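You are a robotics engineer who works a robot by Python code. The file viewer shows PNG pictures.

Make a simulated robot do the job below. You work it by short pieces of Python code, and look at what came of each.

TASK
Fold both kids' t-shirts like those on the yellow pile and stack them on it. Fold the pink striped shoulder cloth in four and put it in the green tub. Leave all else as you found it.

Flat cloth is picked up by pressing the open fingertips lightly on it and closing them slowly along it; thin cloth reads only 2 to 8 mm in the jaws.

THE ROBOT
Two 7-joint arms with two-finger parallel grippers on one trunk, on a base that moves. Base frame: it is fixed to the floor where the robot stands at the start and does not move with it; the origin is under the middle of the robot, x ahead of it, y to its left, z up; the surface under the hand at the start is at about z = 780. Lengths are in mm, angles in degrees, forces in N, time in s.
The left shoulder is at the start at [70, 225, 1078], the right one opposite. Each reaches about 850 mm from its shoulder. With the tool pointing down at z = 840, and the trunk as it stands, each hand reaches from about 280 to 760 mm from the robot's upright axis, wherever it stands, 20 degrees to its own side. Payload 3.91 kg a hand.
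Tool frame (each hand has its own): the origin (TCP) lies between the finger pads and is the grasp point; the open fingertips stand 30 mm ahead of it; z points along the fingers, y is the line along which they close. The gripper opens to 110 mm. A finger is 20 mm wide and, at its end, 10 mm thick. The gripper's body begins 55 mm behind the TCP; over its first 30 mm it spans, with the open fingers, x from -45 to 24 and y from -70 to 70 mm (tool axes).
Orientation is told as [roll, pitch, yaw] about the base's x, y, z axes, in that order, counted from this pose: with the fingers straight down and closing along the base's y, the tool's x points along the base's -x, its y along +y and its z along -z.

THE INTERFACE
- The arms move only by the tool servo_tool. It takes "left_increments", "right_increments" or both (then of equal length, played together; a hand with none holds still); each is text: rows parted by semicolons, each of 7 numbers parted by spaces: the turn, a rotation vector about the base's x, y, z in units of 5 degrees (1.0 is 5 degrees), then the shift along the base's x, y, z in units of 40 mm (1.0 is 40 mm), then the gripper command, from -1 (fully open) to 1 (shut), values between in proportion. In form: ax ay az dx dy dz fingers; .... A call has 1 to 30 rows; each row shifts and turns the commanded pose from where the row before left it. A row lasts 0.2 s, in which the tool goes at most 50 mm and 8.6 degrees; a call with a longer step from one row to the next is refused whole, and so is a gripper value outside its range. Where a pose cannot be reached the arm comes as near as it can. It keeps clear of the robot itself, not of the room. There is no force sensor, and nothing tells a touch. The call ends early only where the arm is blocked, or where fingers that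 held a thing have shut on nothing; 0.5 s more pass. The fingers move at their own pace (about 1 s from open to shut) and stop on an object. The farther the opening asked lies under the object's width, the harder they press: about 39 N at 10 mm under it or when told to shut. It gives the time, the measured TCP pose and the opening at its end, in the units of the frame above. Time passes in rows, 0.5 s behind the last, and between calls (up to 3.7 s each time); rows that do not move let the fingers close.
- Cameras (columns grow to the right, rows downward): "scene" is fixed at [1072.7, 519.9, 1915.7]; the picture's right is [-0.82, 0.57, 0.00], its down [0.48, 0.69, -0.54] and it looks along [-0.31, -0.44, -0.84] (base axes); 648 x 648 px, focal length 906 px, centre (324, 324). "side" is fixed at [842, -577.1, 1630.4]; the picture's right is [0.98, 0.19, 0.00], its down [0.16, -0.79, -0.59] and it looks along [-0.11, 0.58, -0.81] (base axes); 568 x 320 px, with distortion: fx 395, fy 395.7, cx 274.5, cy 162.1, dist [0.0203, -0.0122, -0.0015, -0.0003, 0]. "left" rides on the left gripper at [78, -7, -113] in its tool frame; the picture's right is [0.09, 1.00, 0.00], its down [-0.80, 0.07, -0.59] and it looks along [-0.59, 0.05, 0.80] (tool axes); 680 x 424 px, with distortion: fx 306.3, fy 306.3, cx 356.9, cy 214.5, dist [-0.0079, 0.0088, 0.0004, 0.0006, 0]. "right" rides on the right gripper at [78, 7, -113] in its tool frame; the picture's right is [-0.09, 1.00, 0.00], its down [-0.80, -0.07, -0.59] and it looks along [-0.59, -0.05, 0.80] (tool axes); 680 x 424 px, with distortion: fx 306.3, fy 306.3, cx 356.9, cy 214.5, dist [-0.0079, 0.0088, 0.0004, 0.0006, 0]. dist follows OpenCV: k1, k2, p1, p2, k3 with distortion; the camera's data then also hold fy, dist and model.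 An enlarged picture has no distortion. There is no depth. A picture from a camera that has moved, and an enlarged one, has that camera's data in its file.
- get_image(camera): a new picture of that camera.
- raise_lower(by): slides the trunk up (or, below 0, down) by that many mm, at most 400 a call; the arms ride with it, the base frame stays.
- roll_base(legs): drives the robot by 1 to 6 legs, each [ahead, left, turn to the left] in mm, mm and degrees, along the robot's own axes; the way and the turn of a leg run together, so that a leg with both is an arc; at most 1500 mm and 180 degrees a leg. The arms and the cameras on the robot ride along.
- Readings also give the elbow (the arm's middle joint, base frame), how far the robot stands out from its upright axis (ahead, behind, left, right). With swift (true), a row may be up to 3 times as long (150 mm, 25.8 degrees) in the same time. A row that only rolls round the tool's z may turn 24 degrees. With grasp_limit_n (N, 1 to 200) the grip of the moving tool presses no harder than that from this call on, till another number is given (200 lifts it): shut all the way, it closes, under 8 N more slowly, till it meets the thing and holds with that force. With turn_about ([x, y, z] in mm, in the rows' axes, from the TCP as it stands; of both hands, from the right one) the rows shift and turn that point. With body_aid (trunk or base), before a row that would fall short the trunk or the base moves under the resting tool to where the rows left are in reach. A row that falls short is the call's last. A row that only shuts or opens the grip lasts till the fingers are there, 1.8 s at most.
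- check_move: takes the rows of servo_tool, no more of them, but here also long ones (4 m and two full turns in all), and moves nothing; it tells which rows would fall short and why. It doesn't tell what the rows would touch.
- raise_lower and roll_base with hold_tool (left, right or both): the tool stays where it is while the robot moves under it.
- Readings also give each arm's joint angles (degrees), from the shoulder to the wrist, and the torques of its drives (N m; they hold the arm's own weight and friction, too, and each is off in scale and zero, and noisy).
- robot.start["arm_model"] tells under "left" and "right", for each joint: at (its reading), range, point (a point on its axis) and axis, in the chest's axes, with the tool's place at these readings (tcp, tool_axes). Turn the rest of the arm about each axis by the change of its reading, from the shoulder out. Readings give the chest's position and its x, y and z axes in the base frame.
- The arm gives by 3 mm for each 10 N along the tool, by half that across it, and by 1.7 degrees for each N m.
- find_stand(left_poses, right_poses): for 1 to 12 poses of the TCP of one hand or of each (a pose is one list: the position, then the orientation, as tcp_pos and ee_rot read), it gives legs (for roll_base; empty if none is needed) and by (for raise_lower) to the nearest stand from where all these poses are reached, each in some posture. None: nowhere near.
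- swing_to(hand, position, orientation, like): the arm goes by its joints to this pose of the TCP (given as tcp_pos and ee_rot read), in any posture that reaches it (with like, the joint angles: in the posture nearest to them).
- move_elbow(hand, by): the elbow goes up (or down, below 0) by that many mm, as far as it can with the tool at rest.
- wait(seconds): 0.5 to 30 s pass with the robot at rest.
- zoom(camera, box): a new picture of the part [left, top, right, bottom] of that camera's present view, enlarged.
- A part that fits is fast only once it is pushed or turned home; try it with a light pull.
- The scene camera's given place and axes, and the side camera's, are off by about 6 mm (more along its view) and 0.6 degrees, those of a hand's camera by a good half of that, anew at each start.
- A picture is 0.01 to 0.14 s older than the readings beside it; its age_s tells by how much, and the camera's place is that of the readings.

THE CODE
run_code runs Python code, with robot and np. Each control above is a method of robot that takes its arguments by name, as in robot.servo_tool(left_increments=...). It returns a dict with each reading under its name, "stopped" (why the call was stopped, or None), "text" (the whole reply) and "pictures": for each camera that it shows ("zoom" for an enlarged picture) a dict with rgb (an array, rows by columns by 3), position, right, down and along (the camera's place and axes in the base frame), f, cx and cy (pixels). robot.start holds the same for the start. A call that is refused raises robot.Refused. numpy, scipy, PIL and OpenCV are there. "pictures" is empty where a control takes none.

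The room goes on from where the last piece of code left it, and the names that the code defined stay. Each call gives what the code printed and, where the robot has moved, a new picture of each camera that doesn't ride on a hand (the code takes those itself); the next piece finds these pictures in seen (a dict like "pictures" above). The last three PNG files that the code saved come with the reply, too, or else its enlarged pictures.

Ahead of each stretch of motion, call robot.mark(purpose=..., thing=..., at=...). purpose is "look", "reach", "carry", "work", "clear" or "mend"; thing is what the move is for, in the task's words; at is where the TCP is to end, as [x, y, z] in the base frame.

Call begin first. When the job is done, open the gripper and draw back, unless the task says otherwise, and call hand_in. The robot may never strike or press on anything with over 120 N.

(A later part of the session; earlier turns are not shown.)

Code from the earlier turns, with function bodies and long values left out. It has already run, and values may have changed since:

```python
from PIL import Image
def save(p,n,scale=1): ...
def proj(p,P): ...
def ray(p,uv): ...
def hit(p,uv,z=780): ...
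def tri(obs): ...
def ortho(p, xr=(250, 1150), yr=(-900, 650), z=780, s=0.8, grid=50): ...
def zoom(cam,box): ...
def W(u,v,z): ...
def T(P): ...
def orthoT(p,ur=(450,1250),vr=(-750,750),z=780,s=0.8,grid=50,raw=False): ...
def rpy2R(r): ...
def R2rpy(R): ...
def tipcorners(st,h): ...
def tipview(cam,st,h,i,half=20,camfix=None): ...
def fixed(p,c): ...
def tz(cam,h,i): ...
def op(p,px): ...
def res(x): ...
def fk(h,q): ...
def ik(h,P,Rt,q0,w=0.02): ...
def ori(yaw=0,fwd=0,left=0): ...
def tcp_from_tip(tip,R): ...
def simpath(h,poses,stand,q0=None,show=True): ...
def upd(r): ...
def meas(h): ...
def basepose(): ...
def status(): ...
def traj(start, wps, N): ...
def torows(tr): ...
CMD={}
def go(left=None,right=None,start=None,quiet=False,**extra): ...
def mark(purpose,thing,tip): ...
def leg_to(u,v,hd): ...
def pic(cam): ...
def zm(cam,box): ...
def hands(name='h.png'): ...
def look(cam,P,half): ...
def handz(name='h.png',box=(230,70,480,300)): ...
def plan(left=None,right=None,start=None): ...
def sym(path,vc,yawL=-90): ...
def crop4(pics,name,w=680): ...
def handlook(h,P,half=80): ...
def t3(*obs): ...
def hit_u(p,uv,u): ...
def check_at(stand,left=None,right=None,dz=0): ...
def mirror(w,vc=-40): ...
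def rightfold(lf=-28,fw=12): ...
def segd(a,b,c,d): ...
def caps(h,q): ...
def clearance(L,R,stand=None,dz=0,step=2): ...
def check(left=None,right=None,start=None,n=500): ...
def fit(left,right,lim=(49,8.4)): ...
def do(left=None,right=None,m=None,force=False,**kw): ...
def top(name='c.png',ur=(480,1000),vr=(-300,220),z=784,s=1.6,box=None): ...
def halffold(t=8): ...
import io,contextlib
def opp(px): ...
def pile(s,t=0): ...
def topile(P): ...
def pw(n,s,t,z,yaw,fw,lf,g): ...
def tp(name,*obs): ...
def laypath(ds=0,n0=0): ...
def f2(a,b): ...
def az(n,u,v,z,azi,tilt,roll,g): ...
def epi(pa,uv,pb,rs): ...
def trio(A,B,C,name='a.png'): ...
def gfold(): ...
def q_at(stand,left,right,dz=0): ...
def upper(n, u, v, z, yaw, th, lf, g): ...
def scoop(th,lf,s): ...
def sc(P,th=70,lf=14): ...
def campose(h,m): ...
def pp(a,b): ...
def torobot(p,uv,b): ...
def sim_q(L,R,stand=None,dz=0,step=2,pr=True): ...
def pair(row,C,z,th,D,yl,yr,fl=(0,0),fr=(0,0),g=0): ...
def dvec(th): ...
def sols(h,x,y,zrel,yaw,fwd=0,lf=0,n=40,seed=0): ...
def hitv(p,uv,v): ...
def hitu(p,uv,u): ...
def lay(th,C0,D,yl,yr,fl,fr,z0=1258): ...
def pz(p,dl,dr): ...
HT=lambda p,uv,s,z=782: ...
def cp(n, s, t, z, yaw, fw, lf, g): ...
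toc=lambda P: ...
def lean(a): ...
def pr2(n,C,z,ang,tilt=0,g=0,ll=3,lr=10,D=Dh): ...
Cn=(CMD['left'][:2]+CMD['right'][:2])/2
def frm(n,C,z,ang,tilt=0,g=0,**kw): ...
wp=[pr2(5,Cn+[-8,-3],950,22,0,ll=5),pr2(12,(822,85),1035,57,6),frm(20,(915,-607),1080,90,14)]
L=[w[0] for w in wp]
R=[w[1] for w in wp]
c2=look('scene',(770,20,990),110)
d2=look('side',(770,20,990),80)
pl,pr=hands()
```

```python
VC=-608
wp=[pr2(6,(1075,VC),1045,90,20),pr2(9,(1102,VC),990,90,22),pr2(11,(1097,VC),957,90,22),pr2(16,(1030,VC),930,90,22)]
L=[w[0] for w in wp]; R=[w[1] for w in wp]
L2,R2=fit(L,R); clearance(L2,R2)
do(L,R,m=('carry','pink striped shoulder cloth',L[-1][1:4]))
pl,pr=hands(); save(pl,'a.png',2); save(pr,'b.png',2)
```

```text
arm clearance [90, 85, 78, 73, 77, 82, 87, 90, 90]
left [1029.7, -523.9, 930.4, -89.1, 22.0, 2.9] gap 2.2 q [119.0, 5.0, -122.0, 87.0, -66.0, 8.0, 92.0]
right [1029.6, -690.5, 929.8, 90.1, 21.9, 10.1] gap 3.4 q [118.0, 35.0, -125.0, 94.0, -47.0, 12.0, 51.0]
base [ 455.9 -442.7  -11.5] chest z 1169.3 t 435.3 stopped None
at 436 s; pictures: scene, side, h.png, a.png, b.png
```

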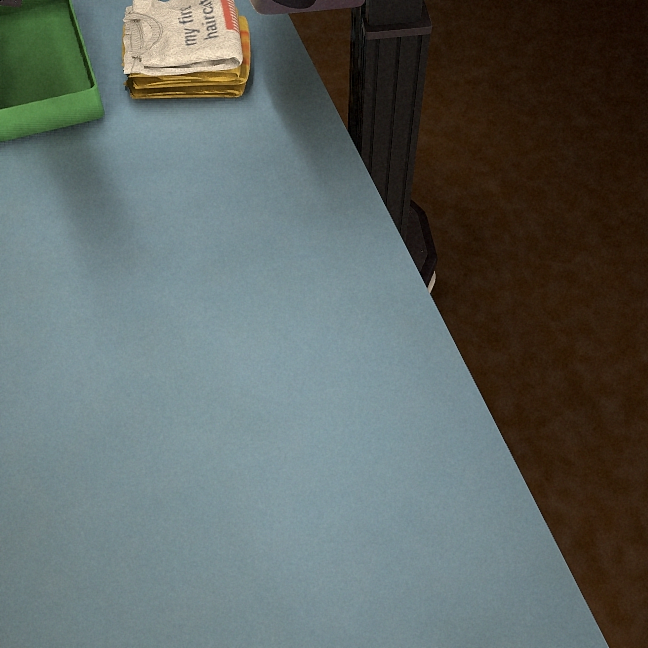

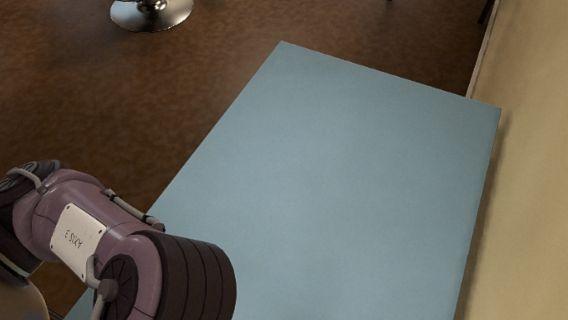

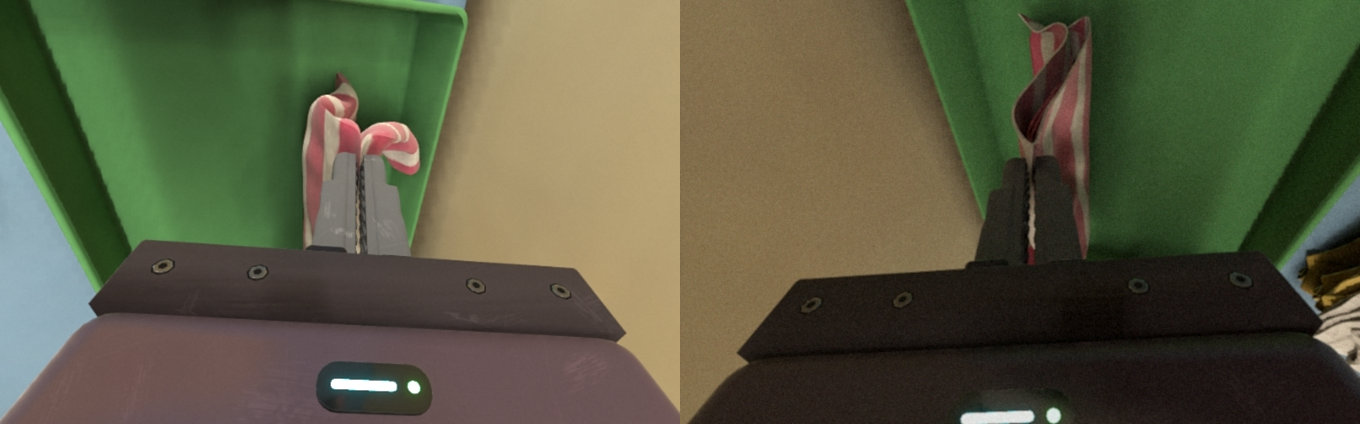

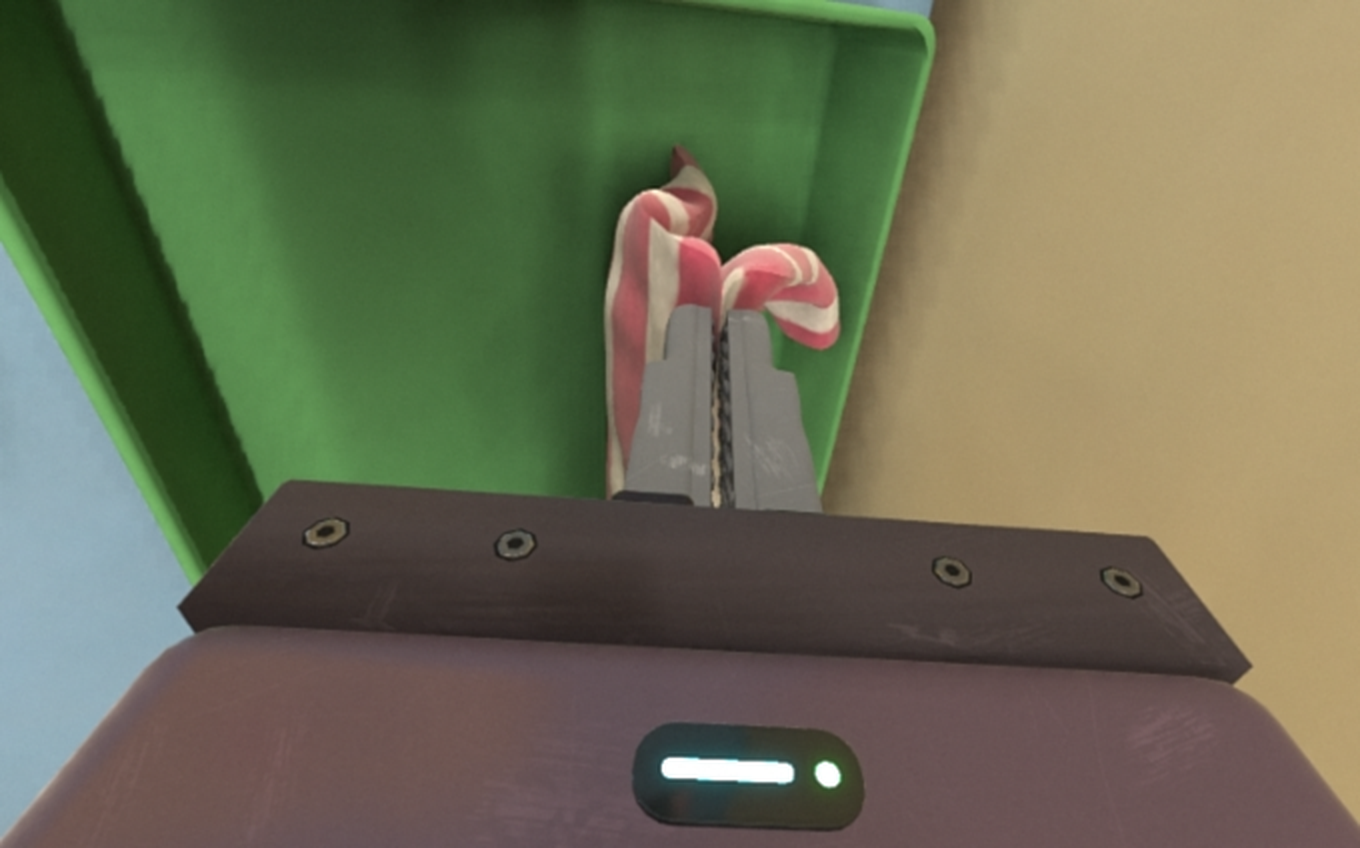

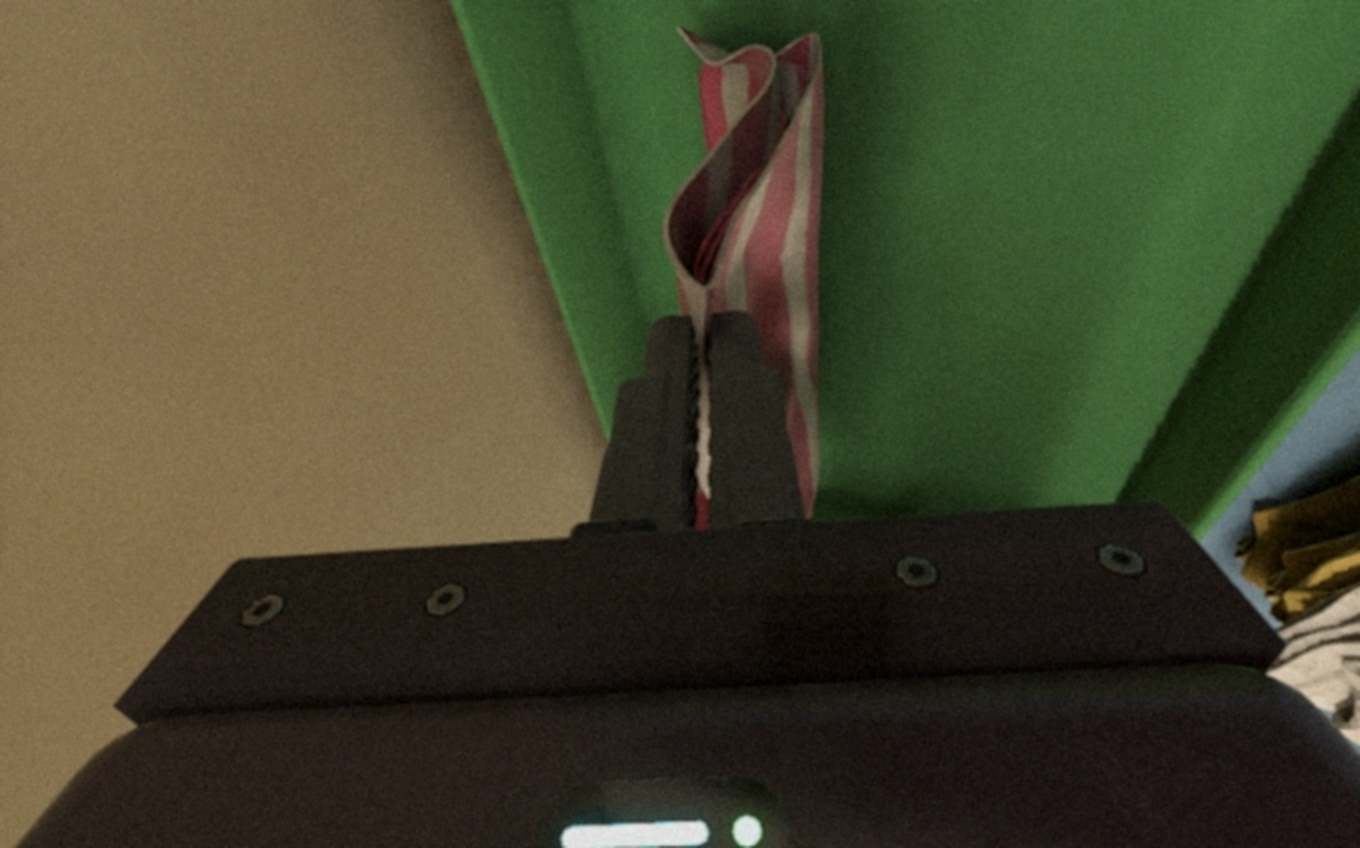

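```python
a=zm('left',[270,50,450,200]); b=zm('right',[290,0,450,130]); save(a,'a.png',1.8); save(b,'b.png',1.8)
print('lead tip',HT(pl,(340,73),1,786).round(), 'lead knee',HT(pl,(318,97),1,830).round())
for z in (786,800,815,830,845,860): print(z,HT(pl,(411,174),1,z).round(),HT(pl,(400,123),1,z).round(),'|',HT(pr,(340,14),1,z).round(),HT(pr,(407,17),1,z).round())
```

```text
lead tip [1070. -503.  786.] lead knee [1038. -513.  830.]
786 [1167. -611.  786.] [1140. -549.  786.] | [1092. -726.  786.] [1039. -722.  786.]
800 [1157. -603.  800.] [1131. -545.  800.] | [1085. -729.  800.] [1035. -726.  800.]
815 [1147. -595.  815.] [1122. -539.  815.] | [1078. -733.  815.] [1032. -730.  815.]
830 [1136. -586.  830.] [1113. -534.  830.] | [1071. -736.  830.] [1028. -734.  830.]
845 [1125. -578.  845.] [1103. -529.  845.] | [1064. -740.  845.] [1024. -738.  845.]
860 [1114. -569.  860.] [1094. -524.  860.] | [1057. -744.  860.] [1020. -741.  860.]
at 436 s; pictures: a.png, b.png
```

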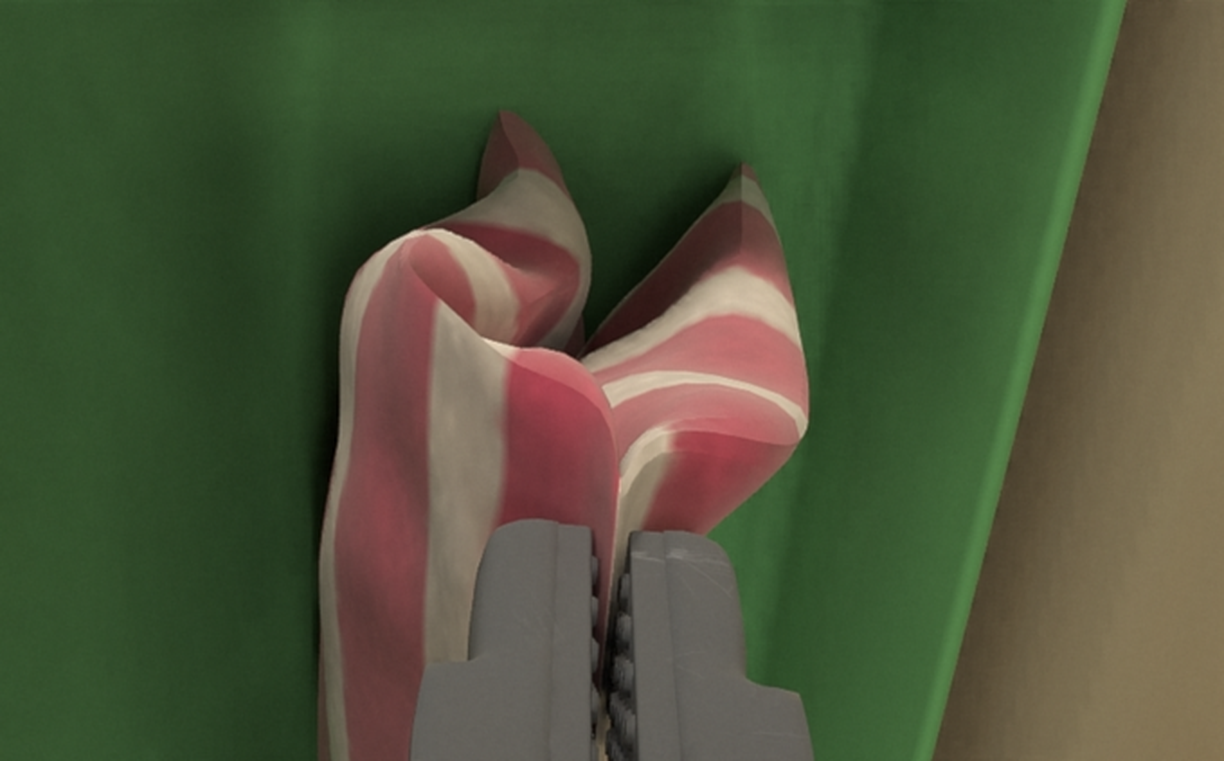

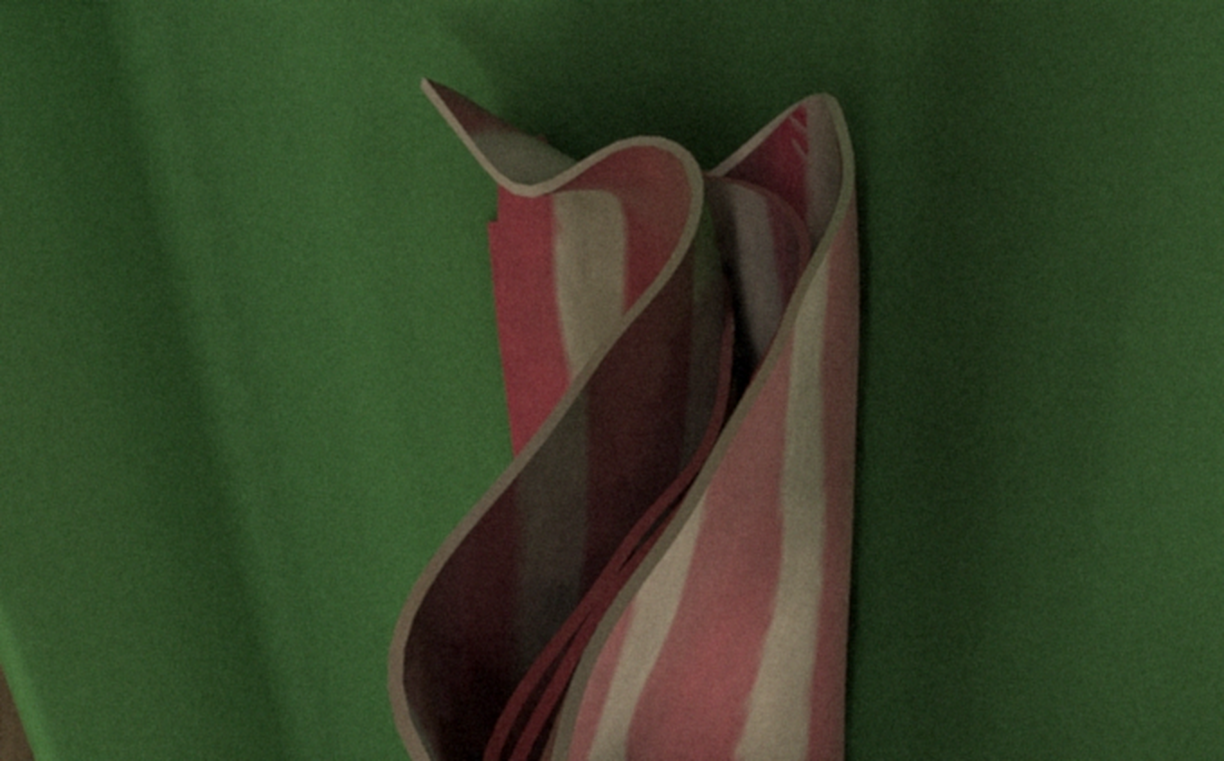

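```python
wp=[pr2(4,(985,VC),885,90,18),pr2(8,(944,VC),828,90,11),pr2(11,(926,VC),802,90,6)]
L=[w[0] for w in wp]; R=[w[1] for w in wp]
clearance(*fit(L,R))
do(L,R,m=('carry','pink striped shoulder cloth',L[-1][1:4]))
pl,pr=hands(); save(pl,'a.png',2); save(pr,'b.png',2)
```

```text
arm clearance [90, 91, 91, 91, 91, 91]
left [926.1, -523.8, 801.8, -89.1, 5.9, 2.8] gap 2.2 q [105.0, 4.0, -123.0, 91.0, -62.0, 9.0, 98.0]
right [925.7, -690.7, 802.3, 90.0, 6.3, 10.0] gap 3.4 q [106.0, 38.0, -127.0, 99.0, -50.0, 10.0, 49.0]
base [ 455.9 -442.7  -11.5] chest z 1169.7 t 439.4 stopped None
at 439 s; pictures: scene, side, h.png, a.png, b.png
```

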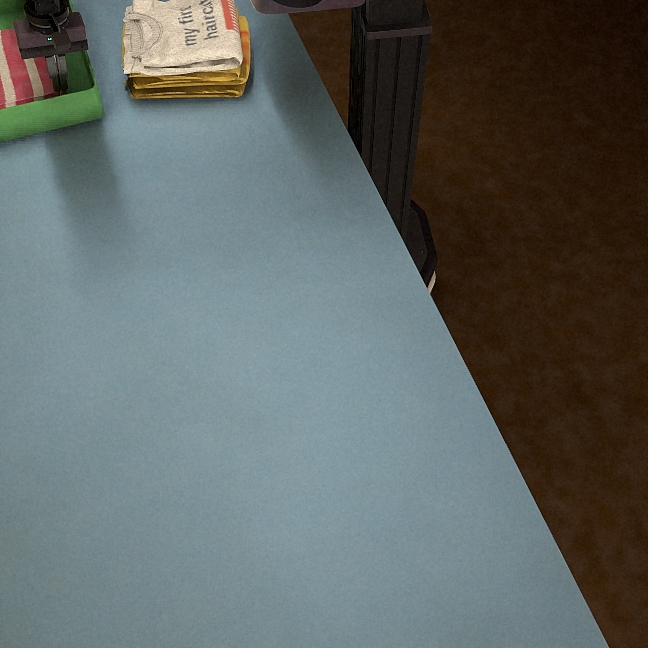

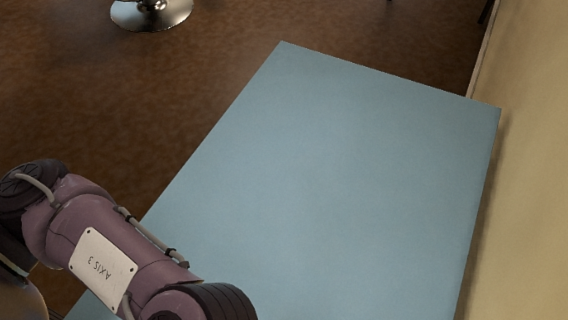

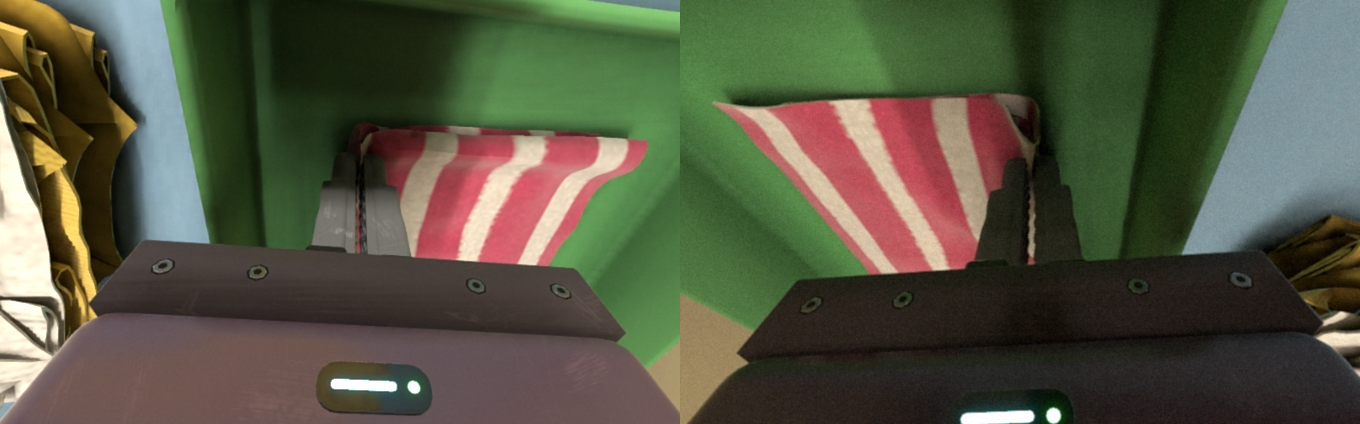

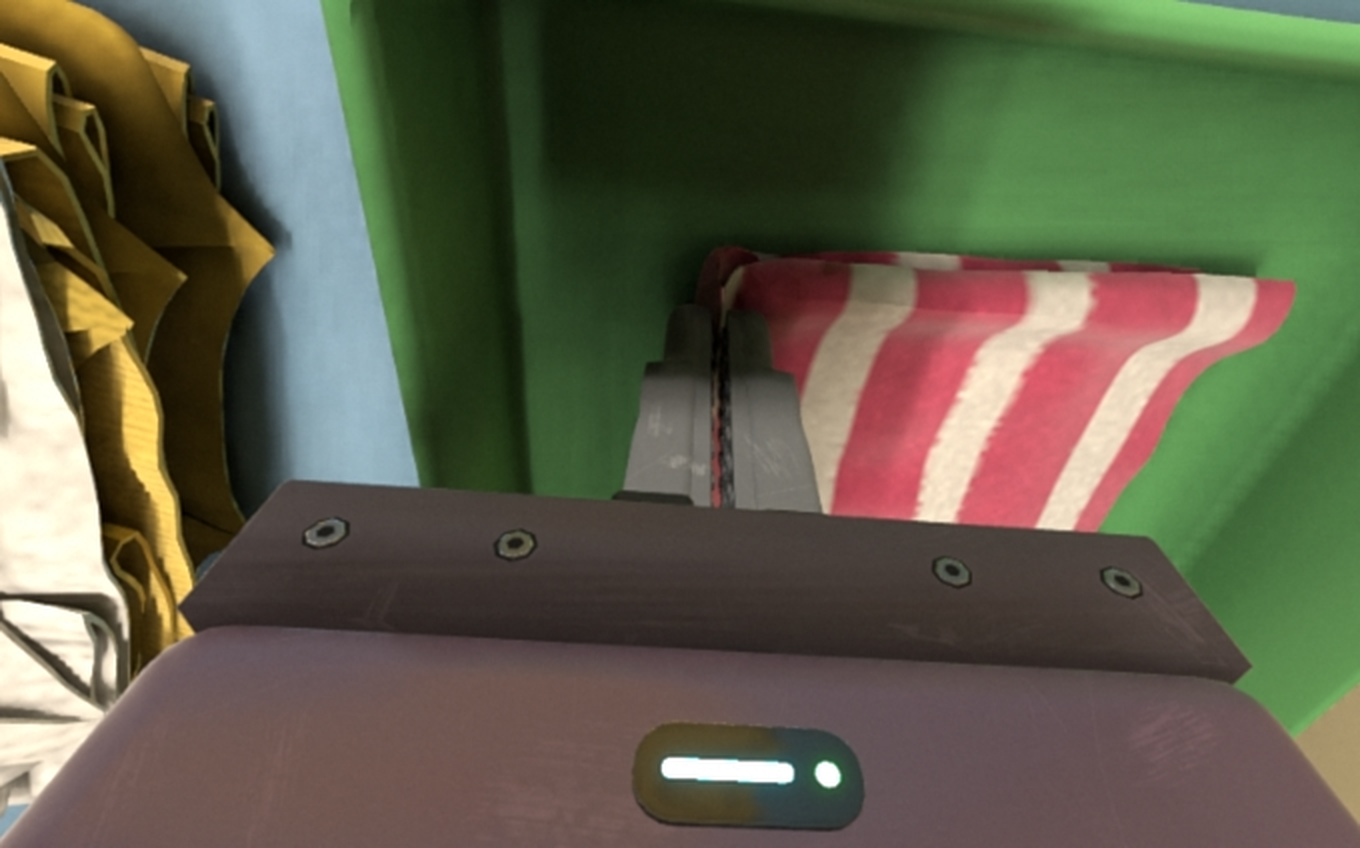

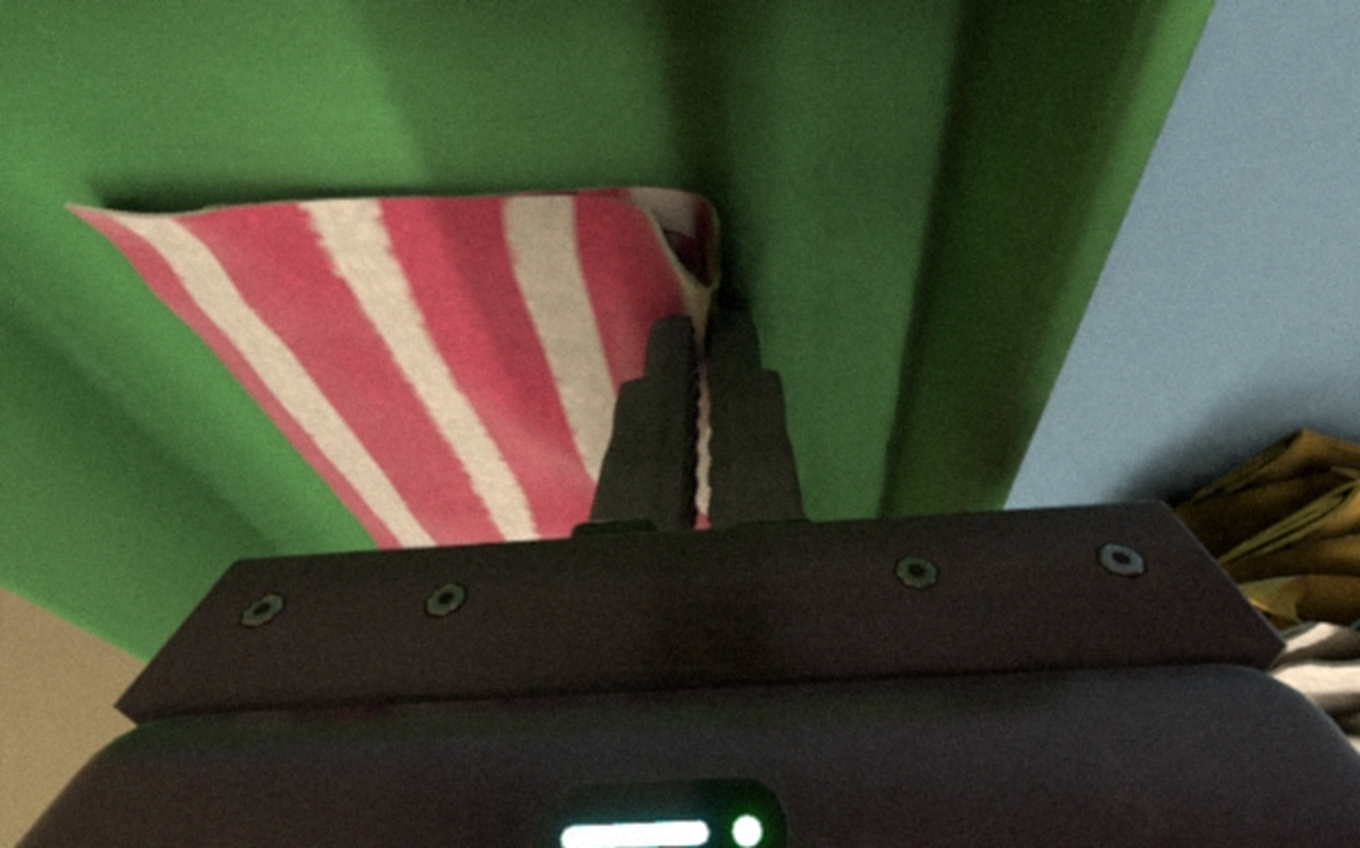

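```python
wp=[pr2(2,(922,VC),799,90,3,0),pr2(4,(922,VC),799,90,1,22),pr2(5,(921,VC),799,90,0,22),pr2(8,(906,VC),799,90,-1,22),pr2(11,(908,VC),850,90,0,22),pr2(16,(925,VC),975,90,8,50,ll=-4,D=200)]
L=[w[0] for w in wp]; R=[w[1] for w in wp]
clearance(*fit(L,R))
do(L,R,m=('clear','pink striped shoulder cloth',L[-1][1:4]))
pl,pr=hands(); save(pl,'a.png',2); save(pr,'b.png',2)
```

```text
arm clearance [91, 91, 91, 91, 91, 91, 96, 123, 144]
left [925.3, -506.9, 974.4, -89.0, 8.0, -3.8] gap 50.2 q [124.0, 18.0, -111.0, 104.0, -69.0, 20.0, 98.0]
right [925.2, -707.1, 975.1, 90.0, 8.0, 9.9] gap 50.2 q [123.0, 44.0, -116.0, 104.0, -69.0, 23.0, 49.0]
base [ 455.9 -442.7  -11.5] chest z 1168.7 t 443.0 stopped None
at 443 s; pictures: scene, side, h.png, a.png, b.png
```

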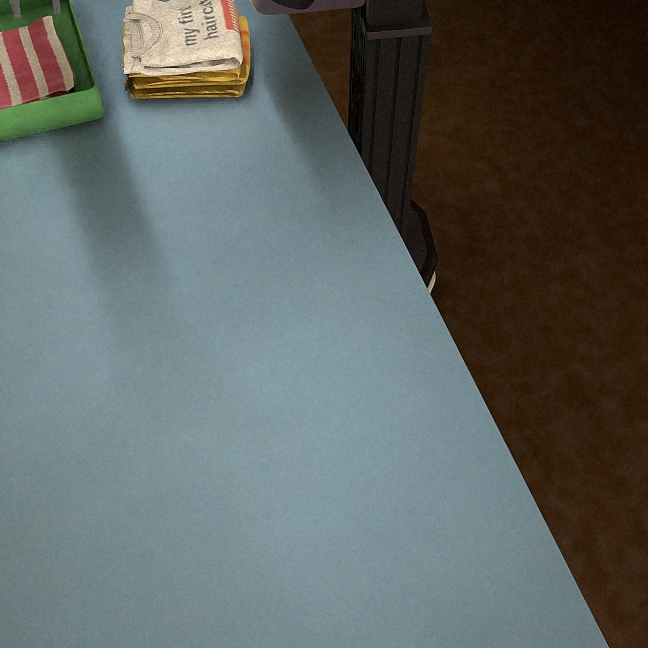

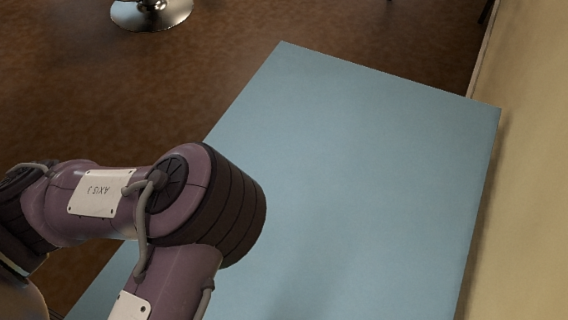

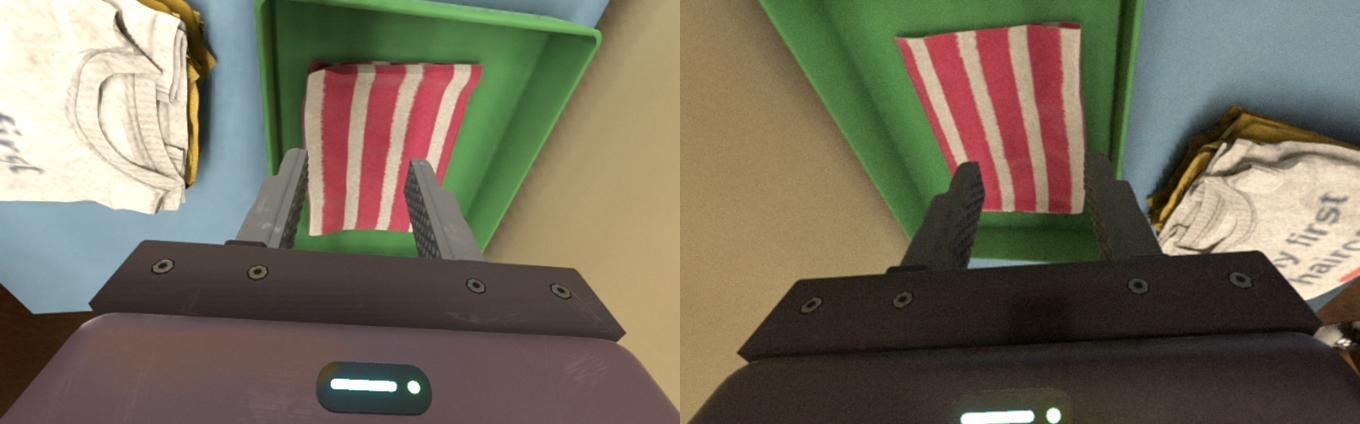

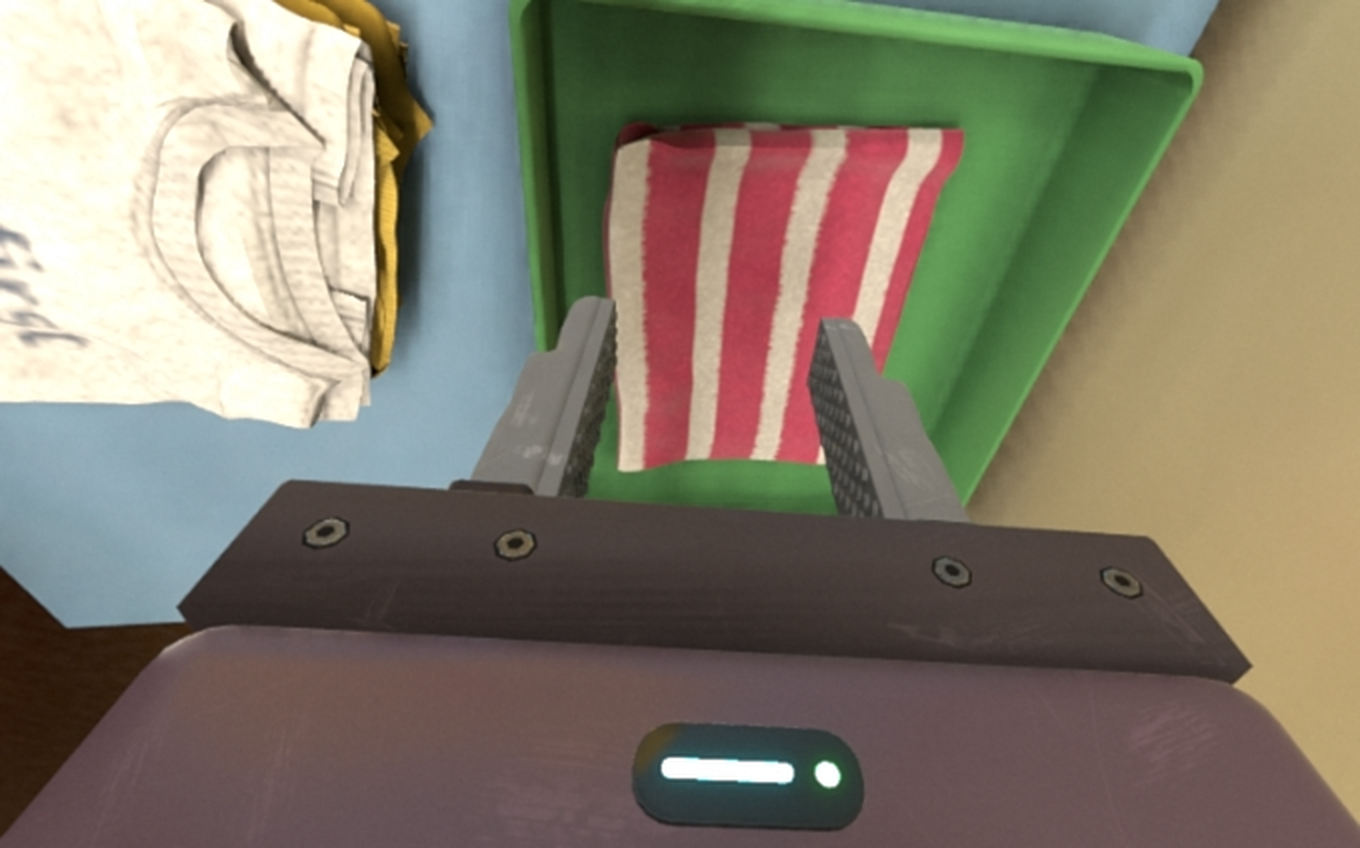

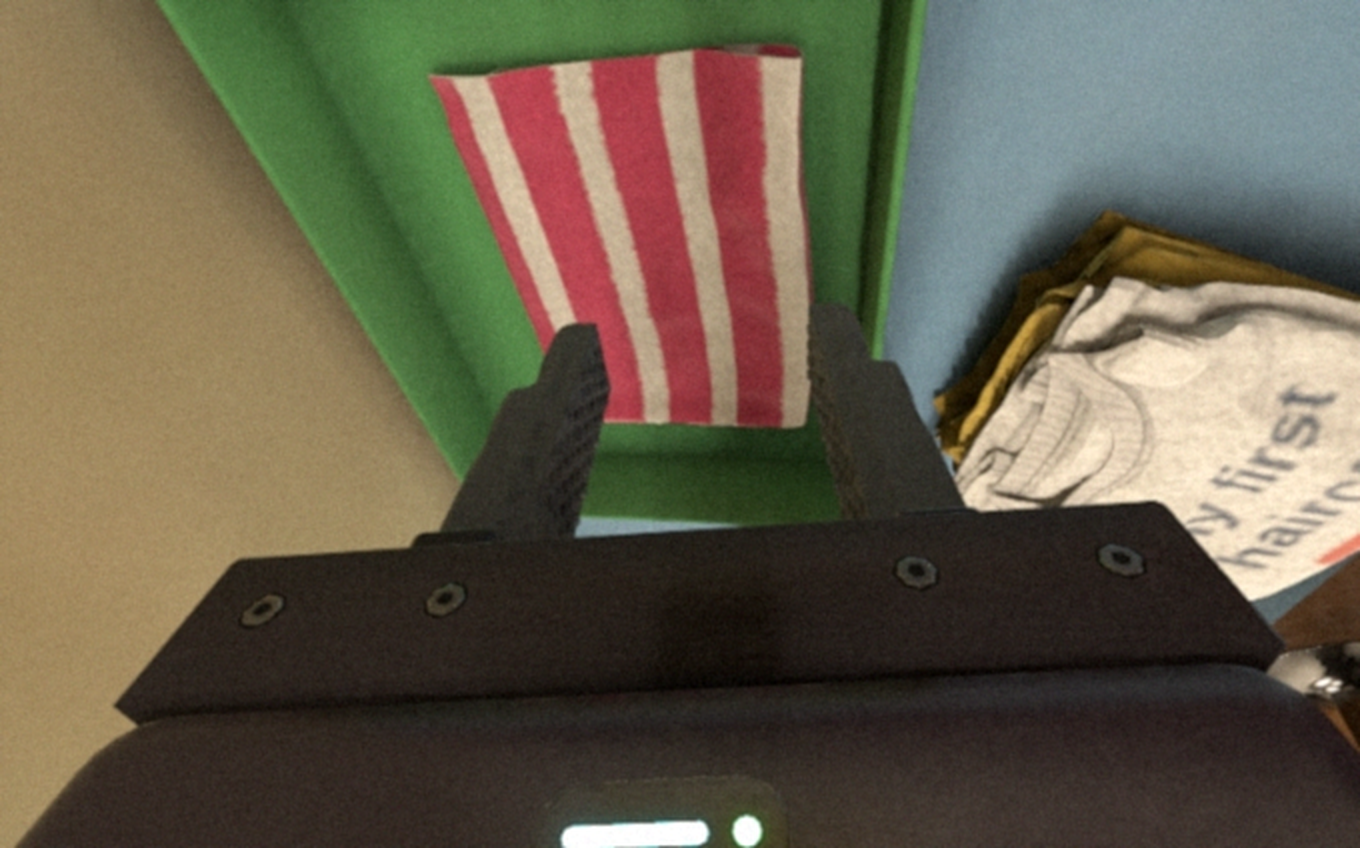

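```python
a=zm('left',[290,35,500,110]); b=zm('right',[200,0,420,90])
Image.fromarray(np.vstack([a['rgb'],b['rgb']]).astype(np.uint8)).resize((1224,1526),Image.LANCZOS).save('a.png')
P=[t3((pl,(481,65)),(pr,(296,210))) , t3((pl,(310,235)),(pr,(400,27))), t3((pl,(308,75)),(pr,(403,213)))]
o=Image.new('RGB',(1296,648)); o.paste(orthoT([pl],(830,1190),(-800,-440),792,1.8),(0,0)); o.paste(orthoT([pr],(830,1190),(-800,-440),792,1.8),(648,0)); o.save('b.png')
s1=zm('scene',[0,0,140,140]); s2=zm('scene',[115,0,265,150])
Image.fromarray(np.hstack([s1['rgb'],s2['rgb']]).astype(np.uint8)).save('c.png')
```

```text
[1063.8 -492.5  796.4] [7.3, 7.3]
[ 906.2 -724.9  801.6] [0.0, 0.0]
[ 901.2 -511.   812.1] [0.1, 0.1]
at 443 s; pictures: a.png, b.png, c.png
```

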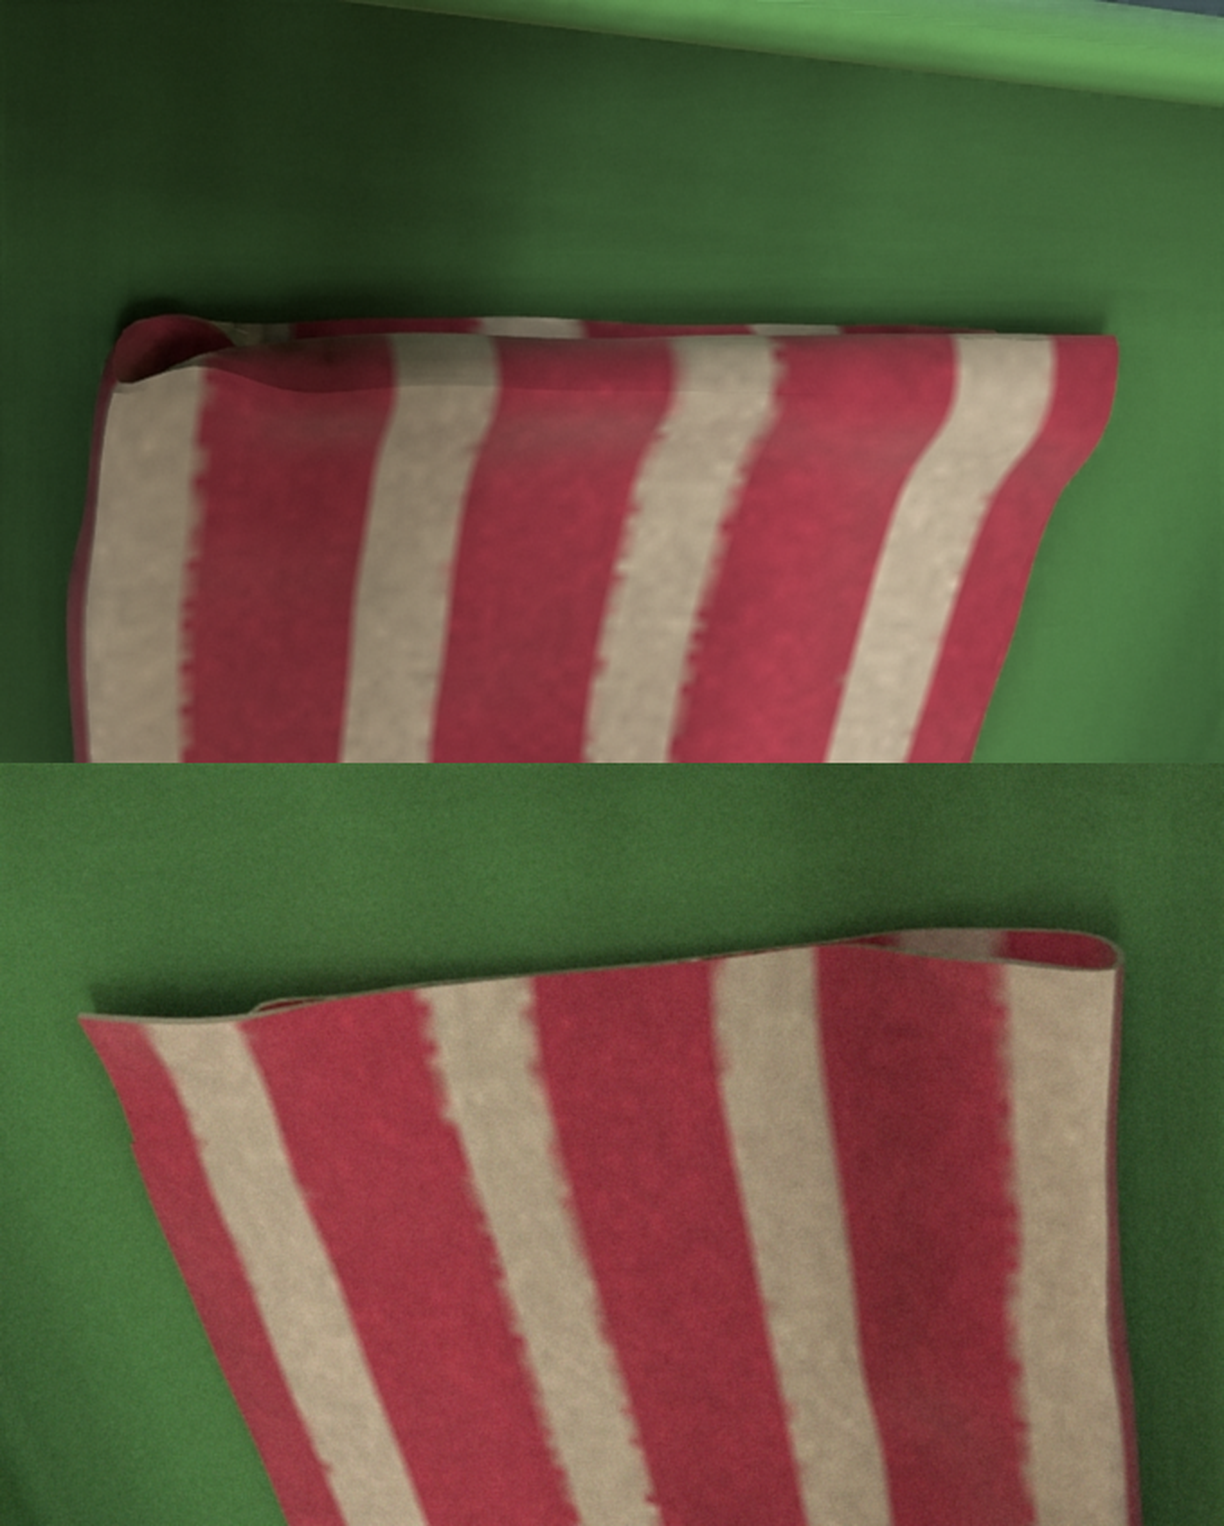

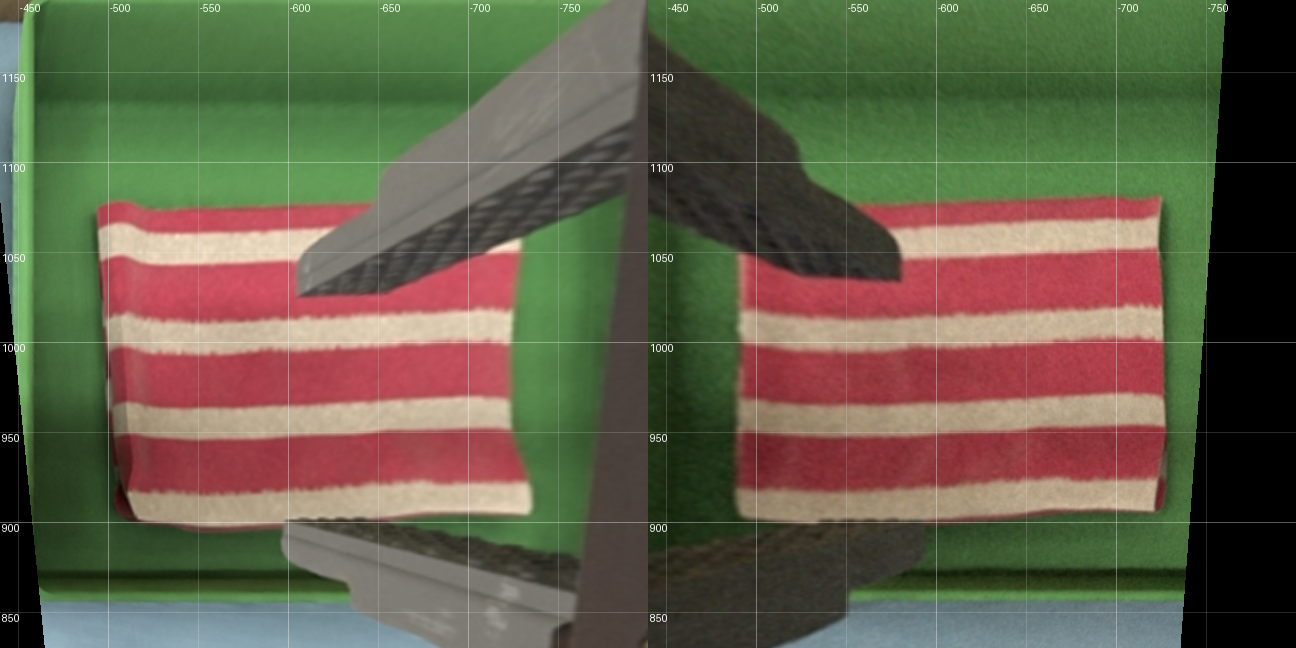

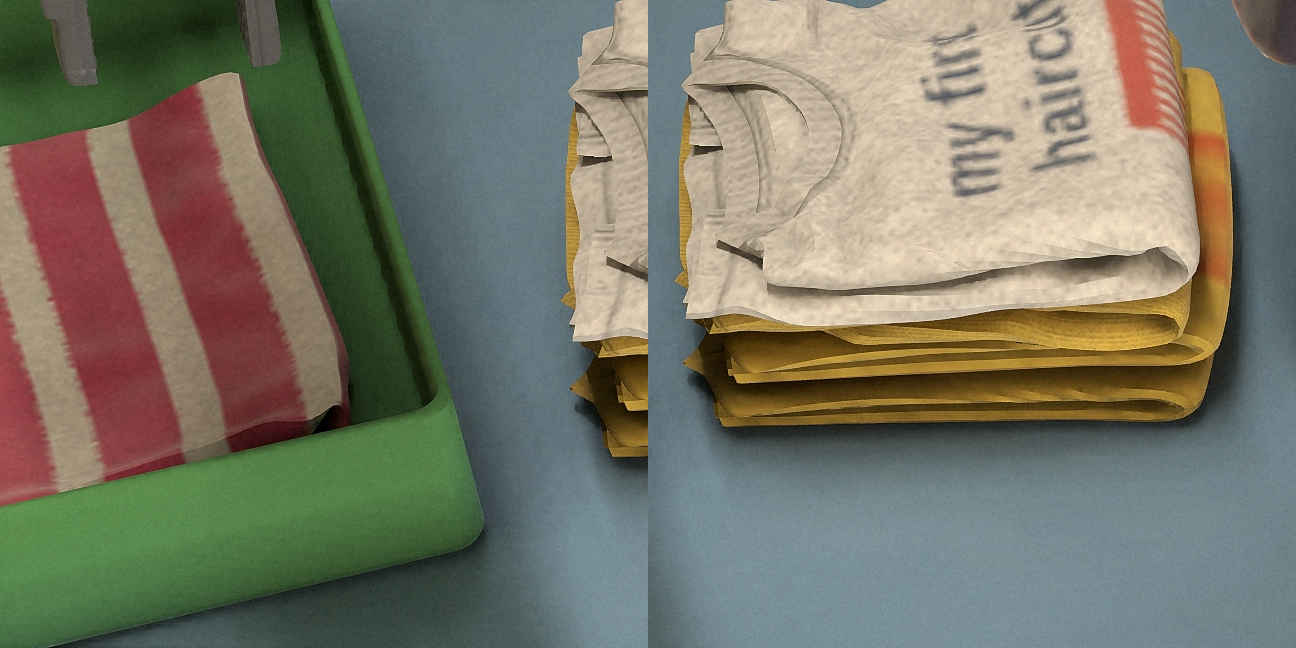

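```python
L=[(6,880,-440,1040,-75,14,-4,110)]; R=[(6,860,-700,1040,75,14,4,110)]
do(L,R,m=('clear','pink striped shoulder cloth',L[-1][1:4]))
pl,pr=hands()
mark('clear','pink striped shoulder cloth',(540,-380,1040))
upd(robot.roll_base(legs=[[-350,0,0]])); CMD.clear(); status()
s1=zm('scene',[0,0,280,280]); save(s1,'c.png',1.4)
```

```text
left [879.1, -438.7, 1040.6, -74.9, 13.9, -3.9] gap 109.9 q [140.0, 32.0, -110.0, 124.0, -72.0, 24.0, 118.0]
right [859.5, -698.6, 1040.0, 75.1, 13.8, 3.9] gap 110.1 q [140.0, 50.0, -116.0, 122.0, -74.0, 23.0, 75.0]
base [ 455.9 -442.7  -11.5] chest z 1168.6 t 445.3 stopped None
left [535.2, -370.2, 1041.3, -75.1, 14.0, -3.9] gap 109.9 q [140.0, 32.0, -109.0, 124.0, -72.0, 24.0, 118.0]
right [515.0, -630.2, 1041.0, 75.0, 13.9, 4.0] gap 110.1 q [140.0, 50.0, -116.0, 122.0, -74.0, 23.0, 75.0]
base [ 115.3 -371.5  -11.6] chest z 1168.7 t 448.0 stopped None
at 448 s; pictures: scene, side, h.png, c.png
```

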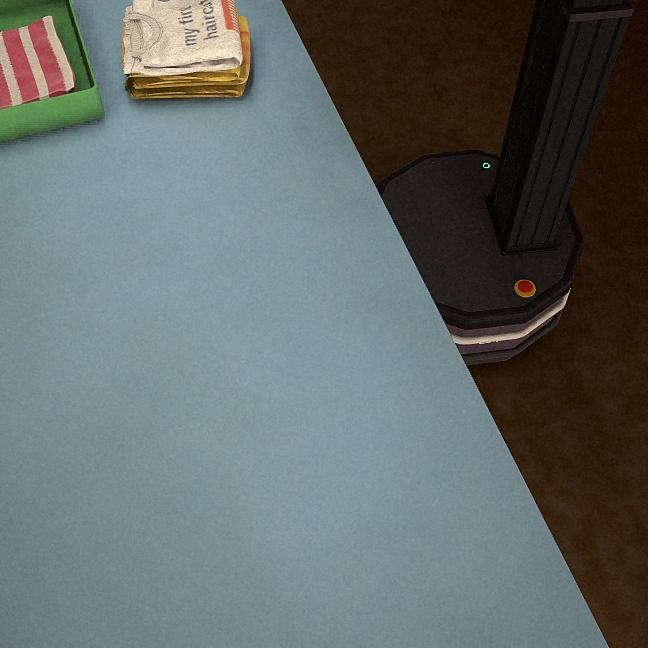

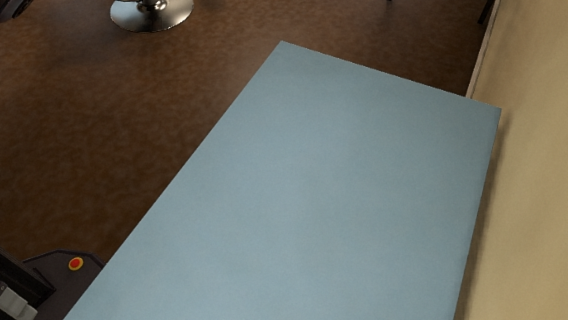

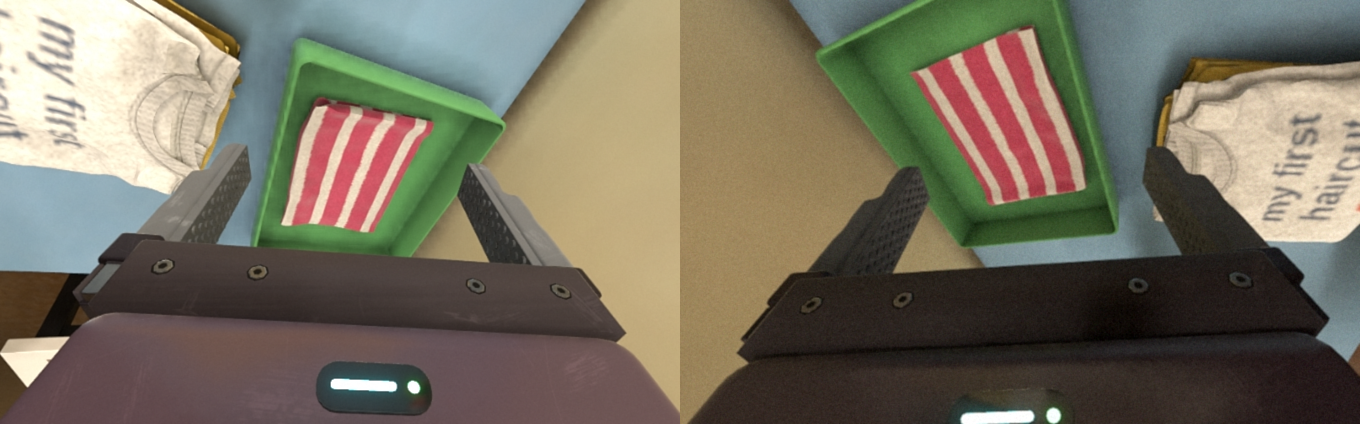

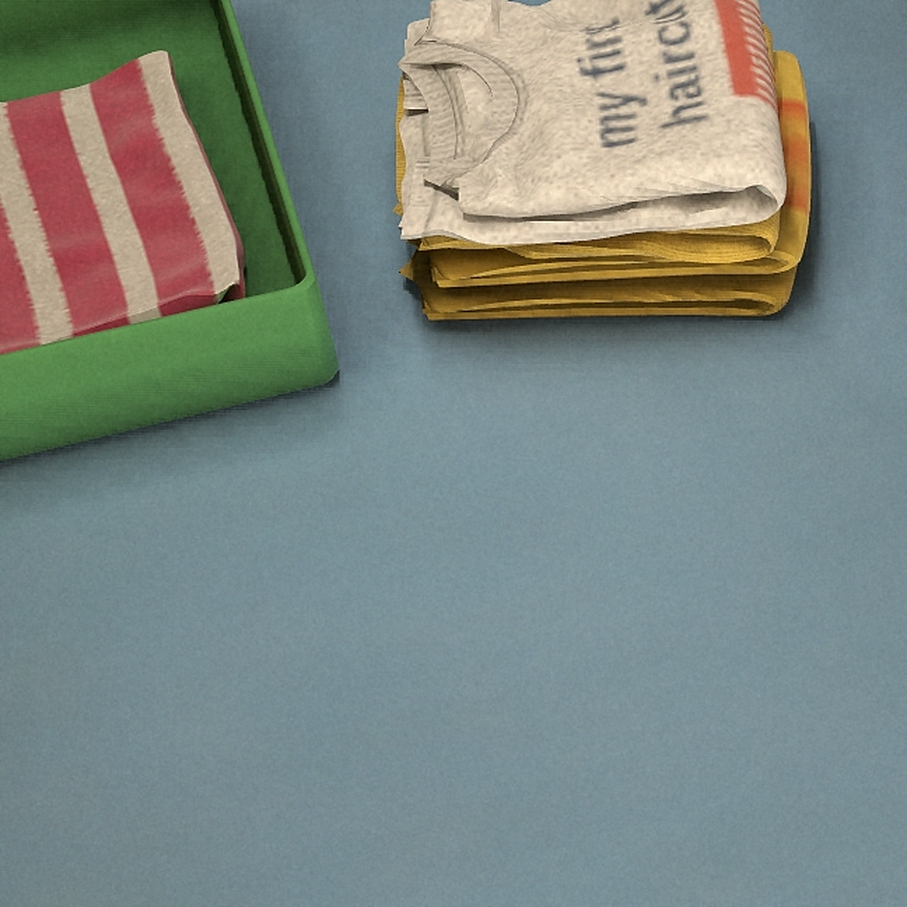

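Request:
hand_in()

```text
Handed in.
```

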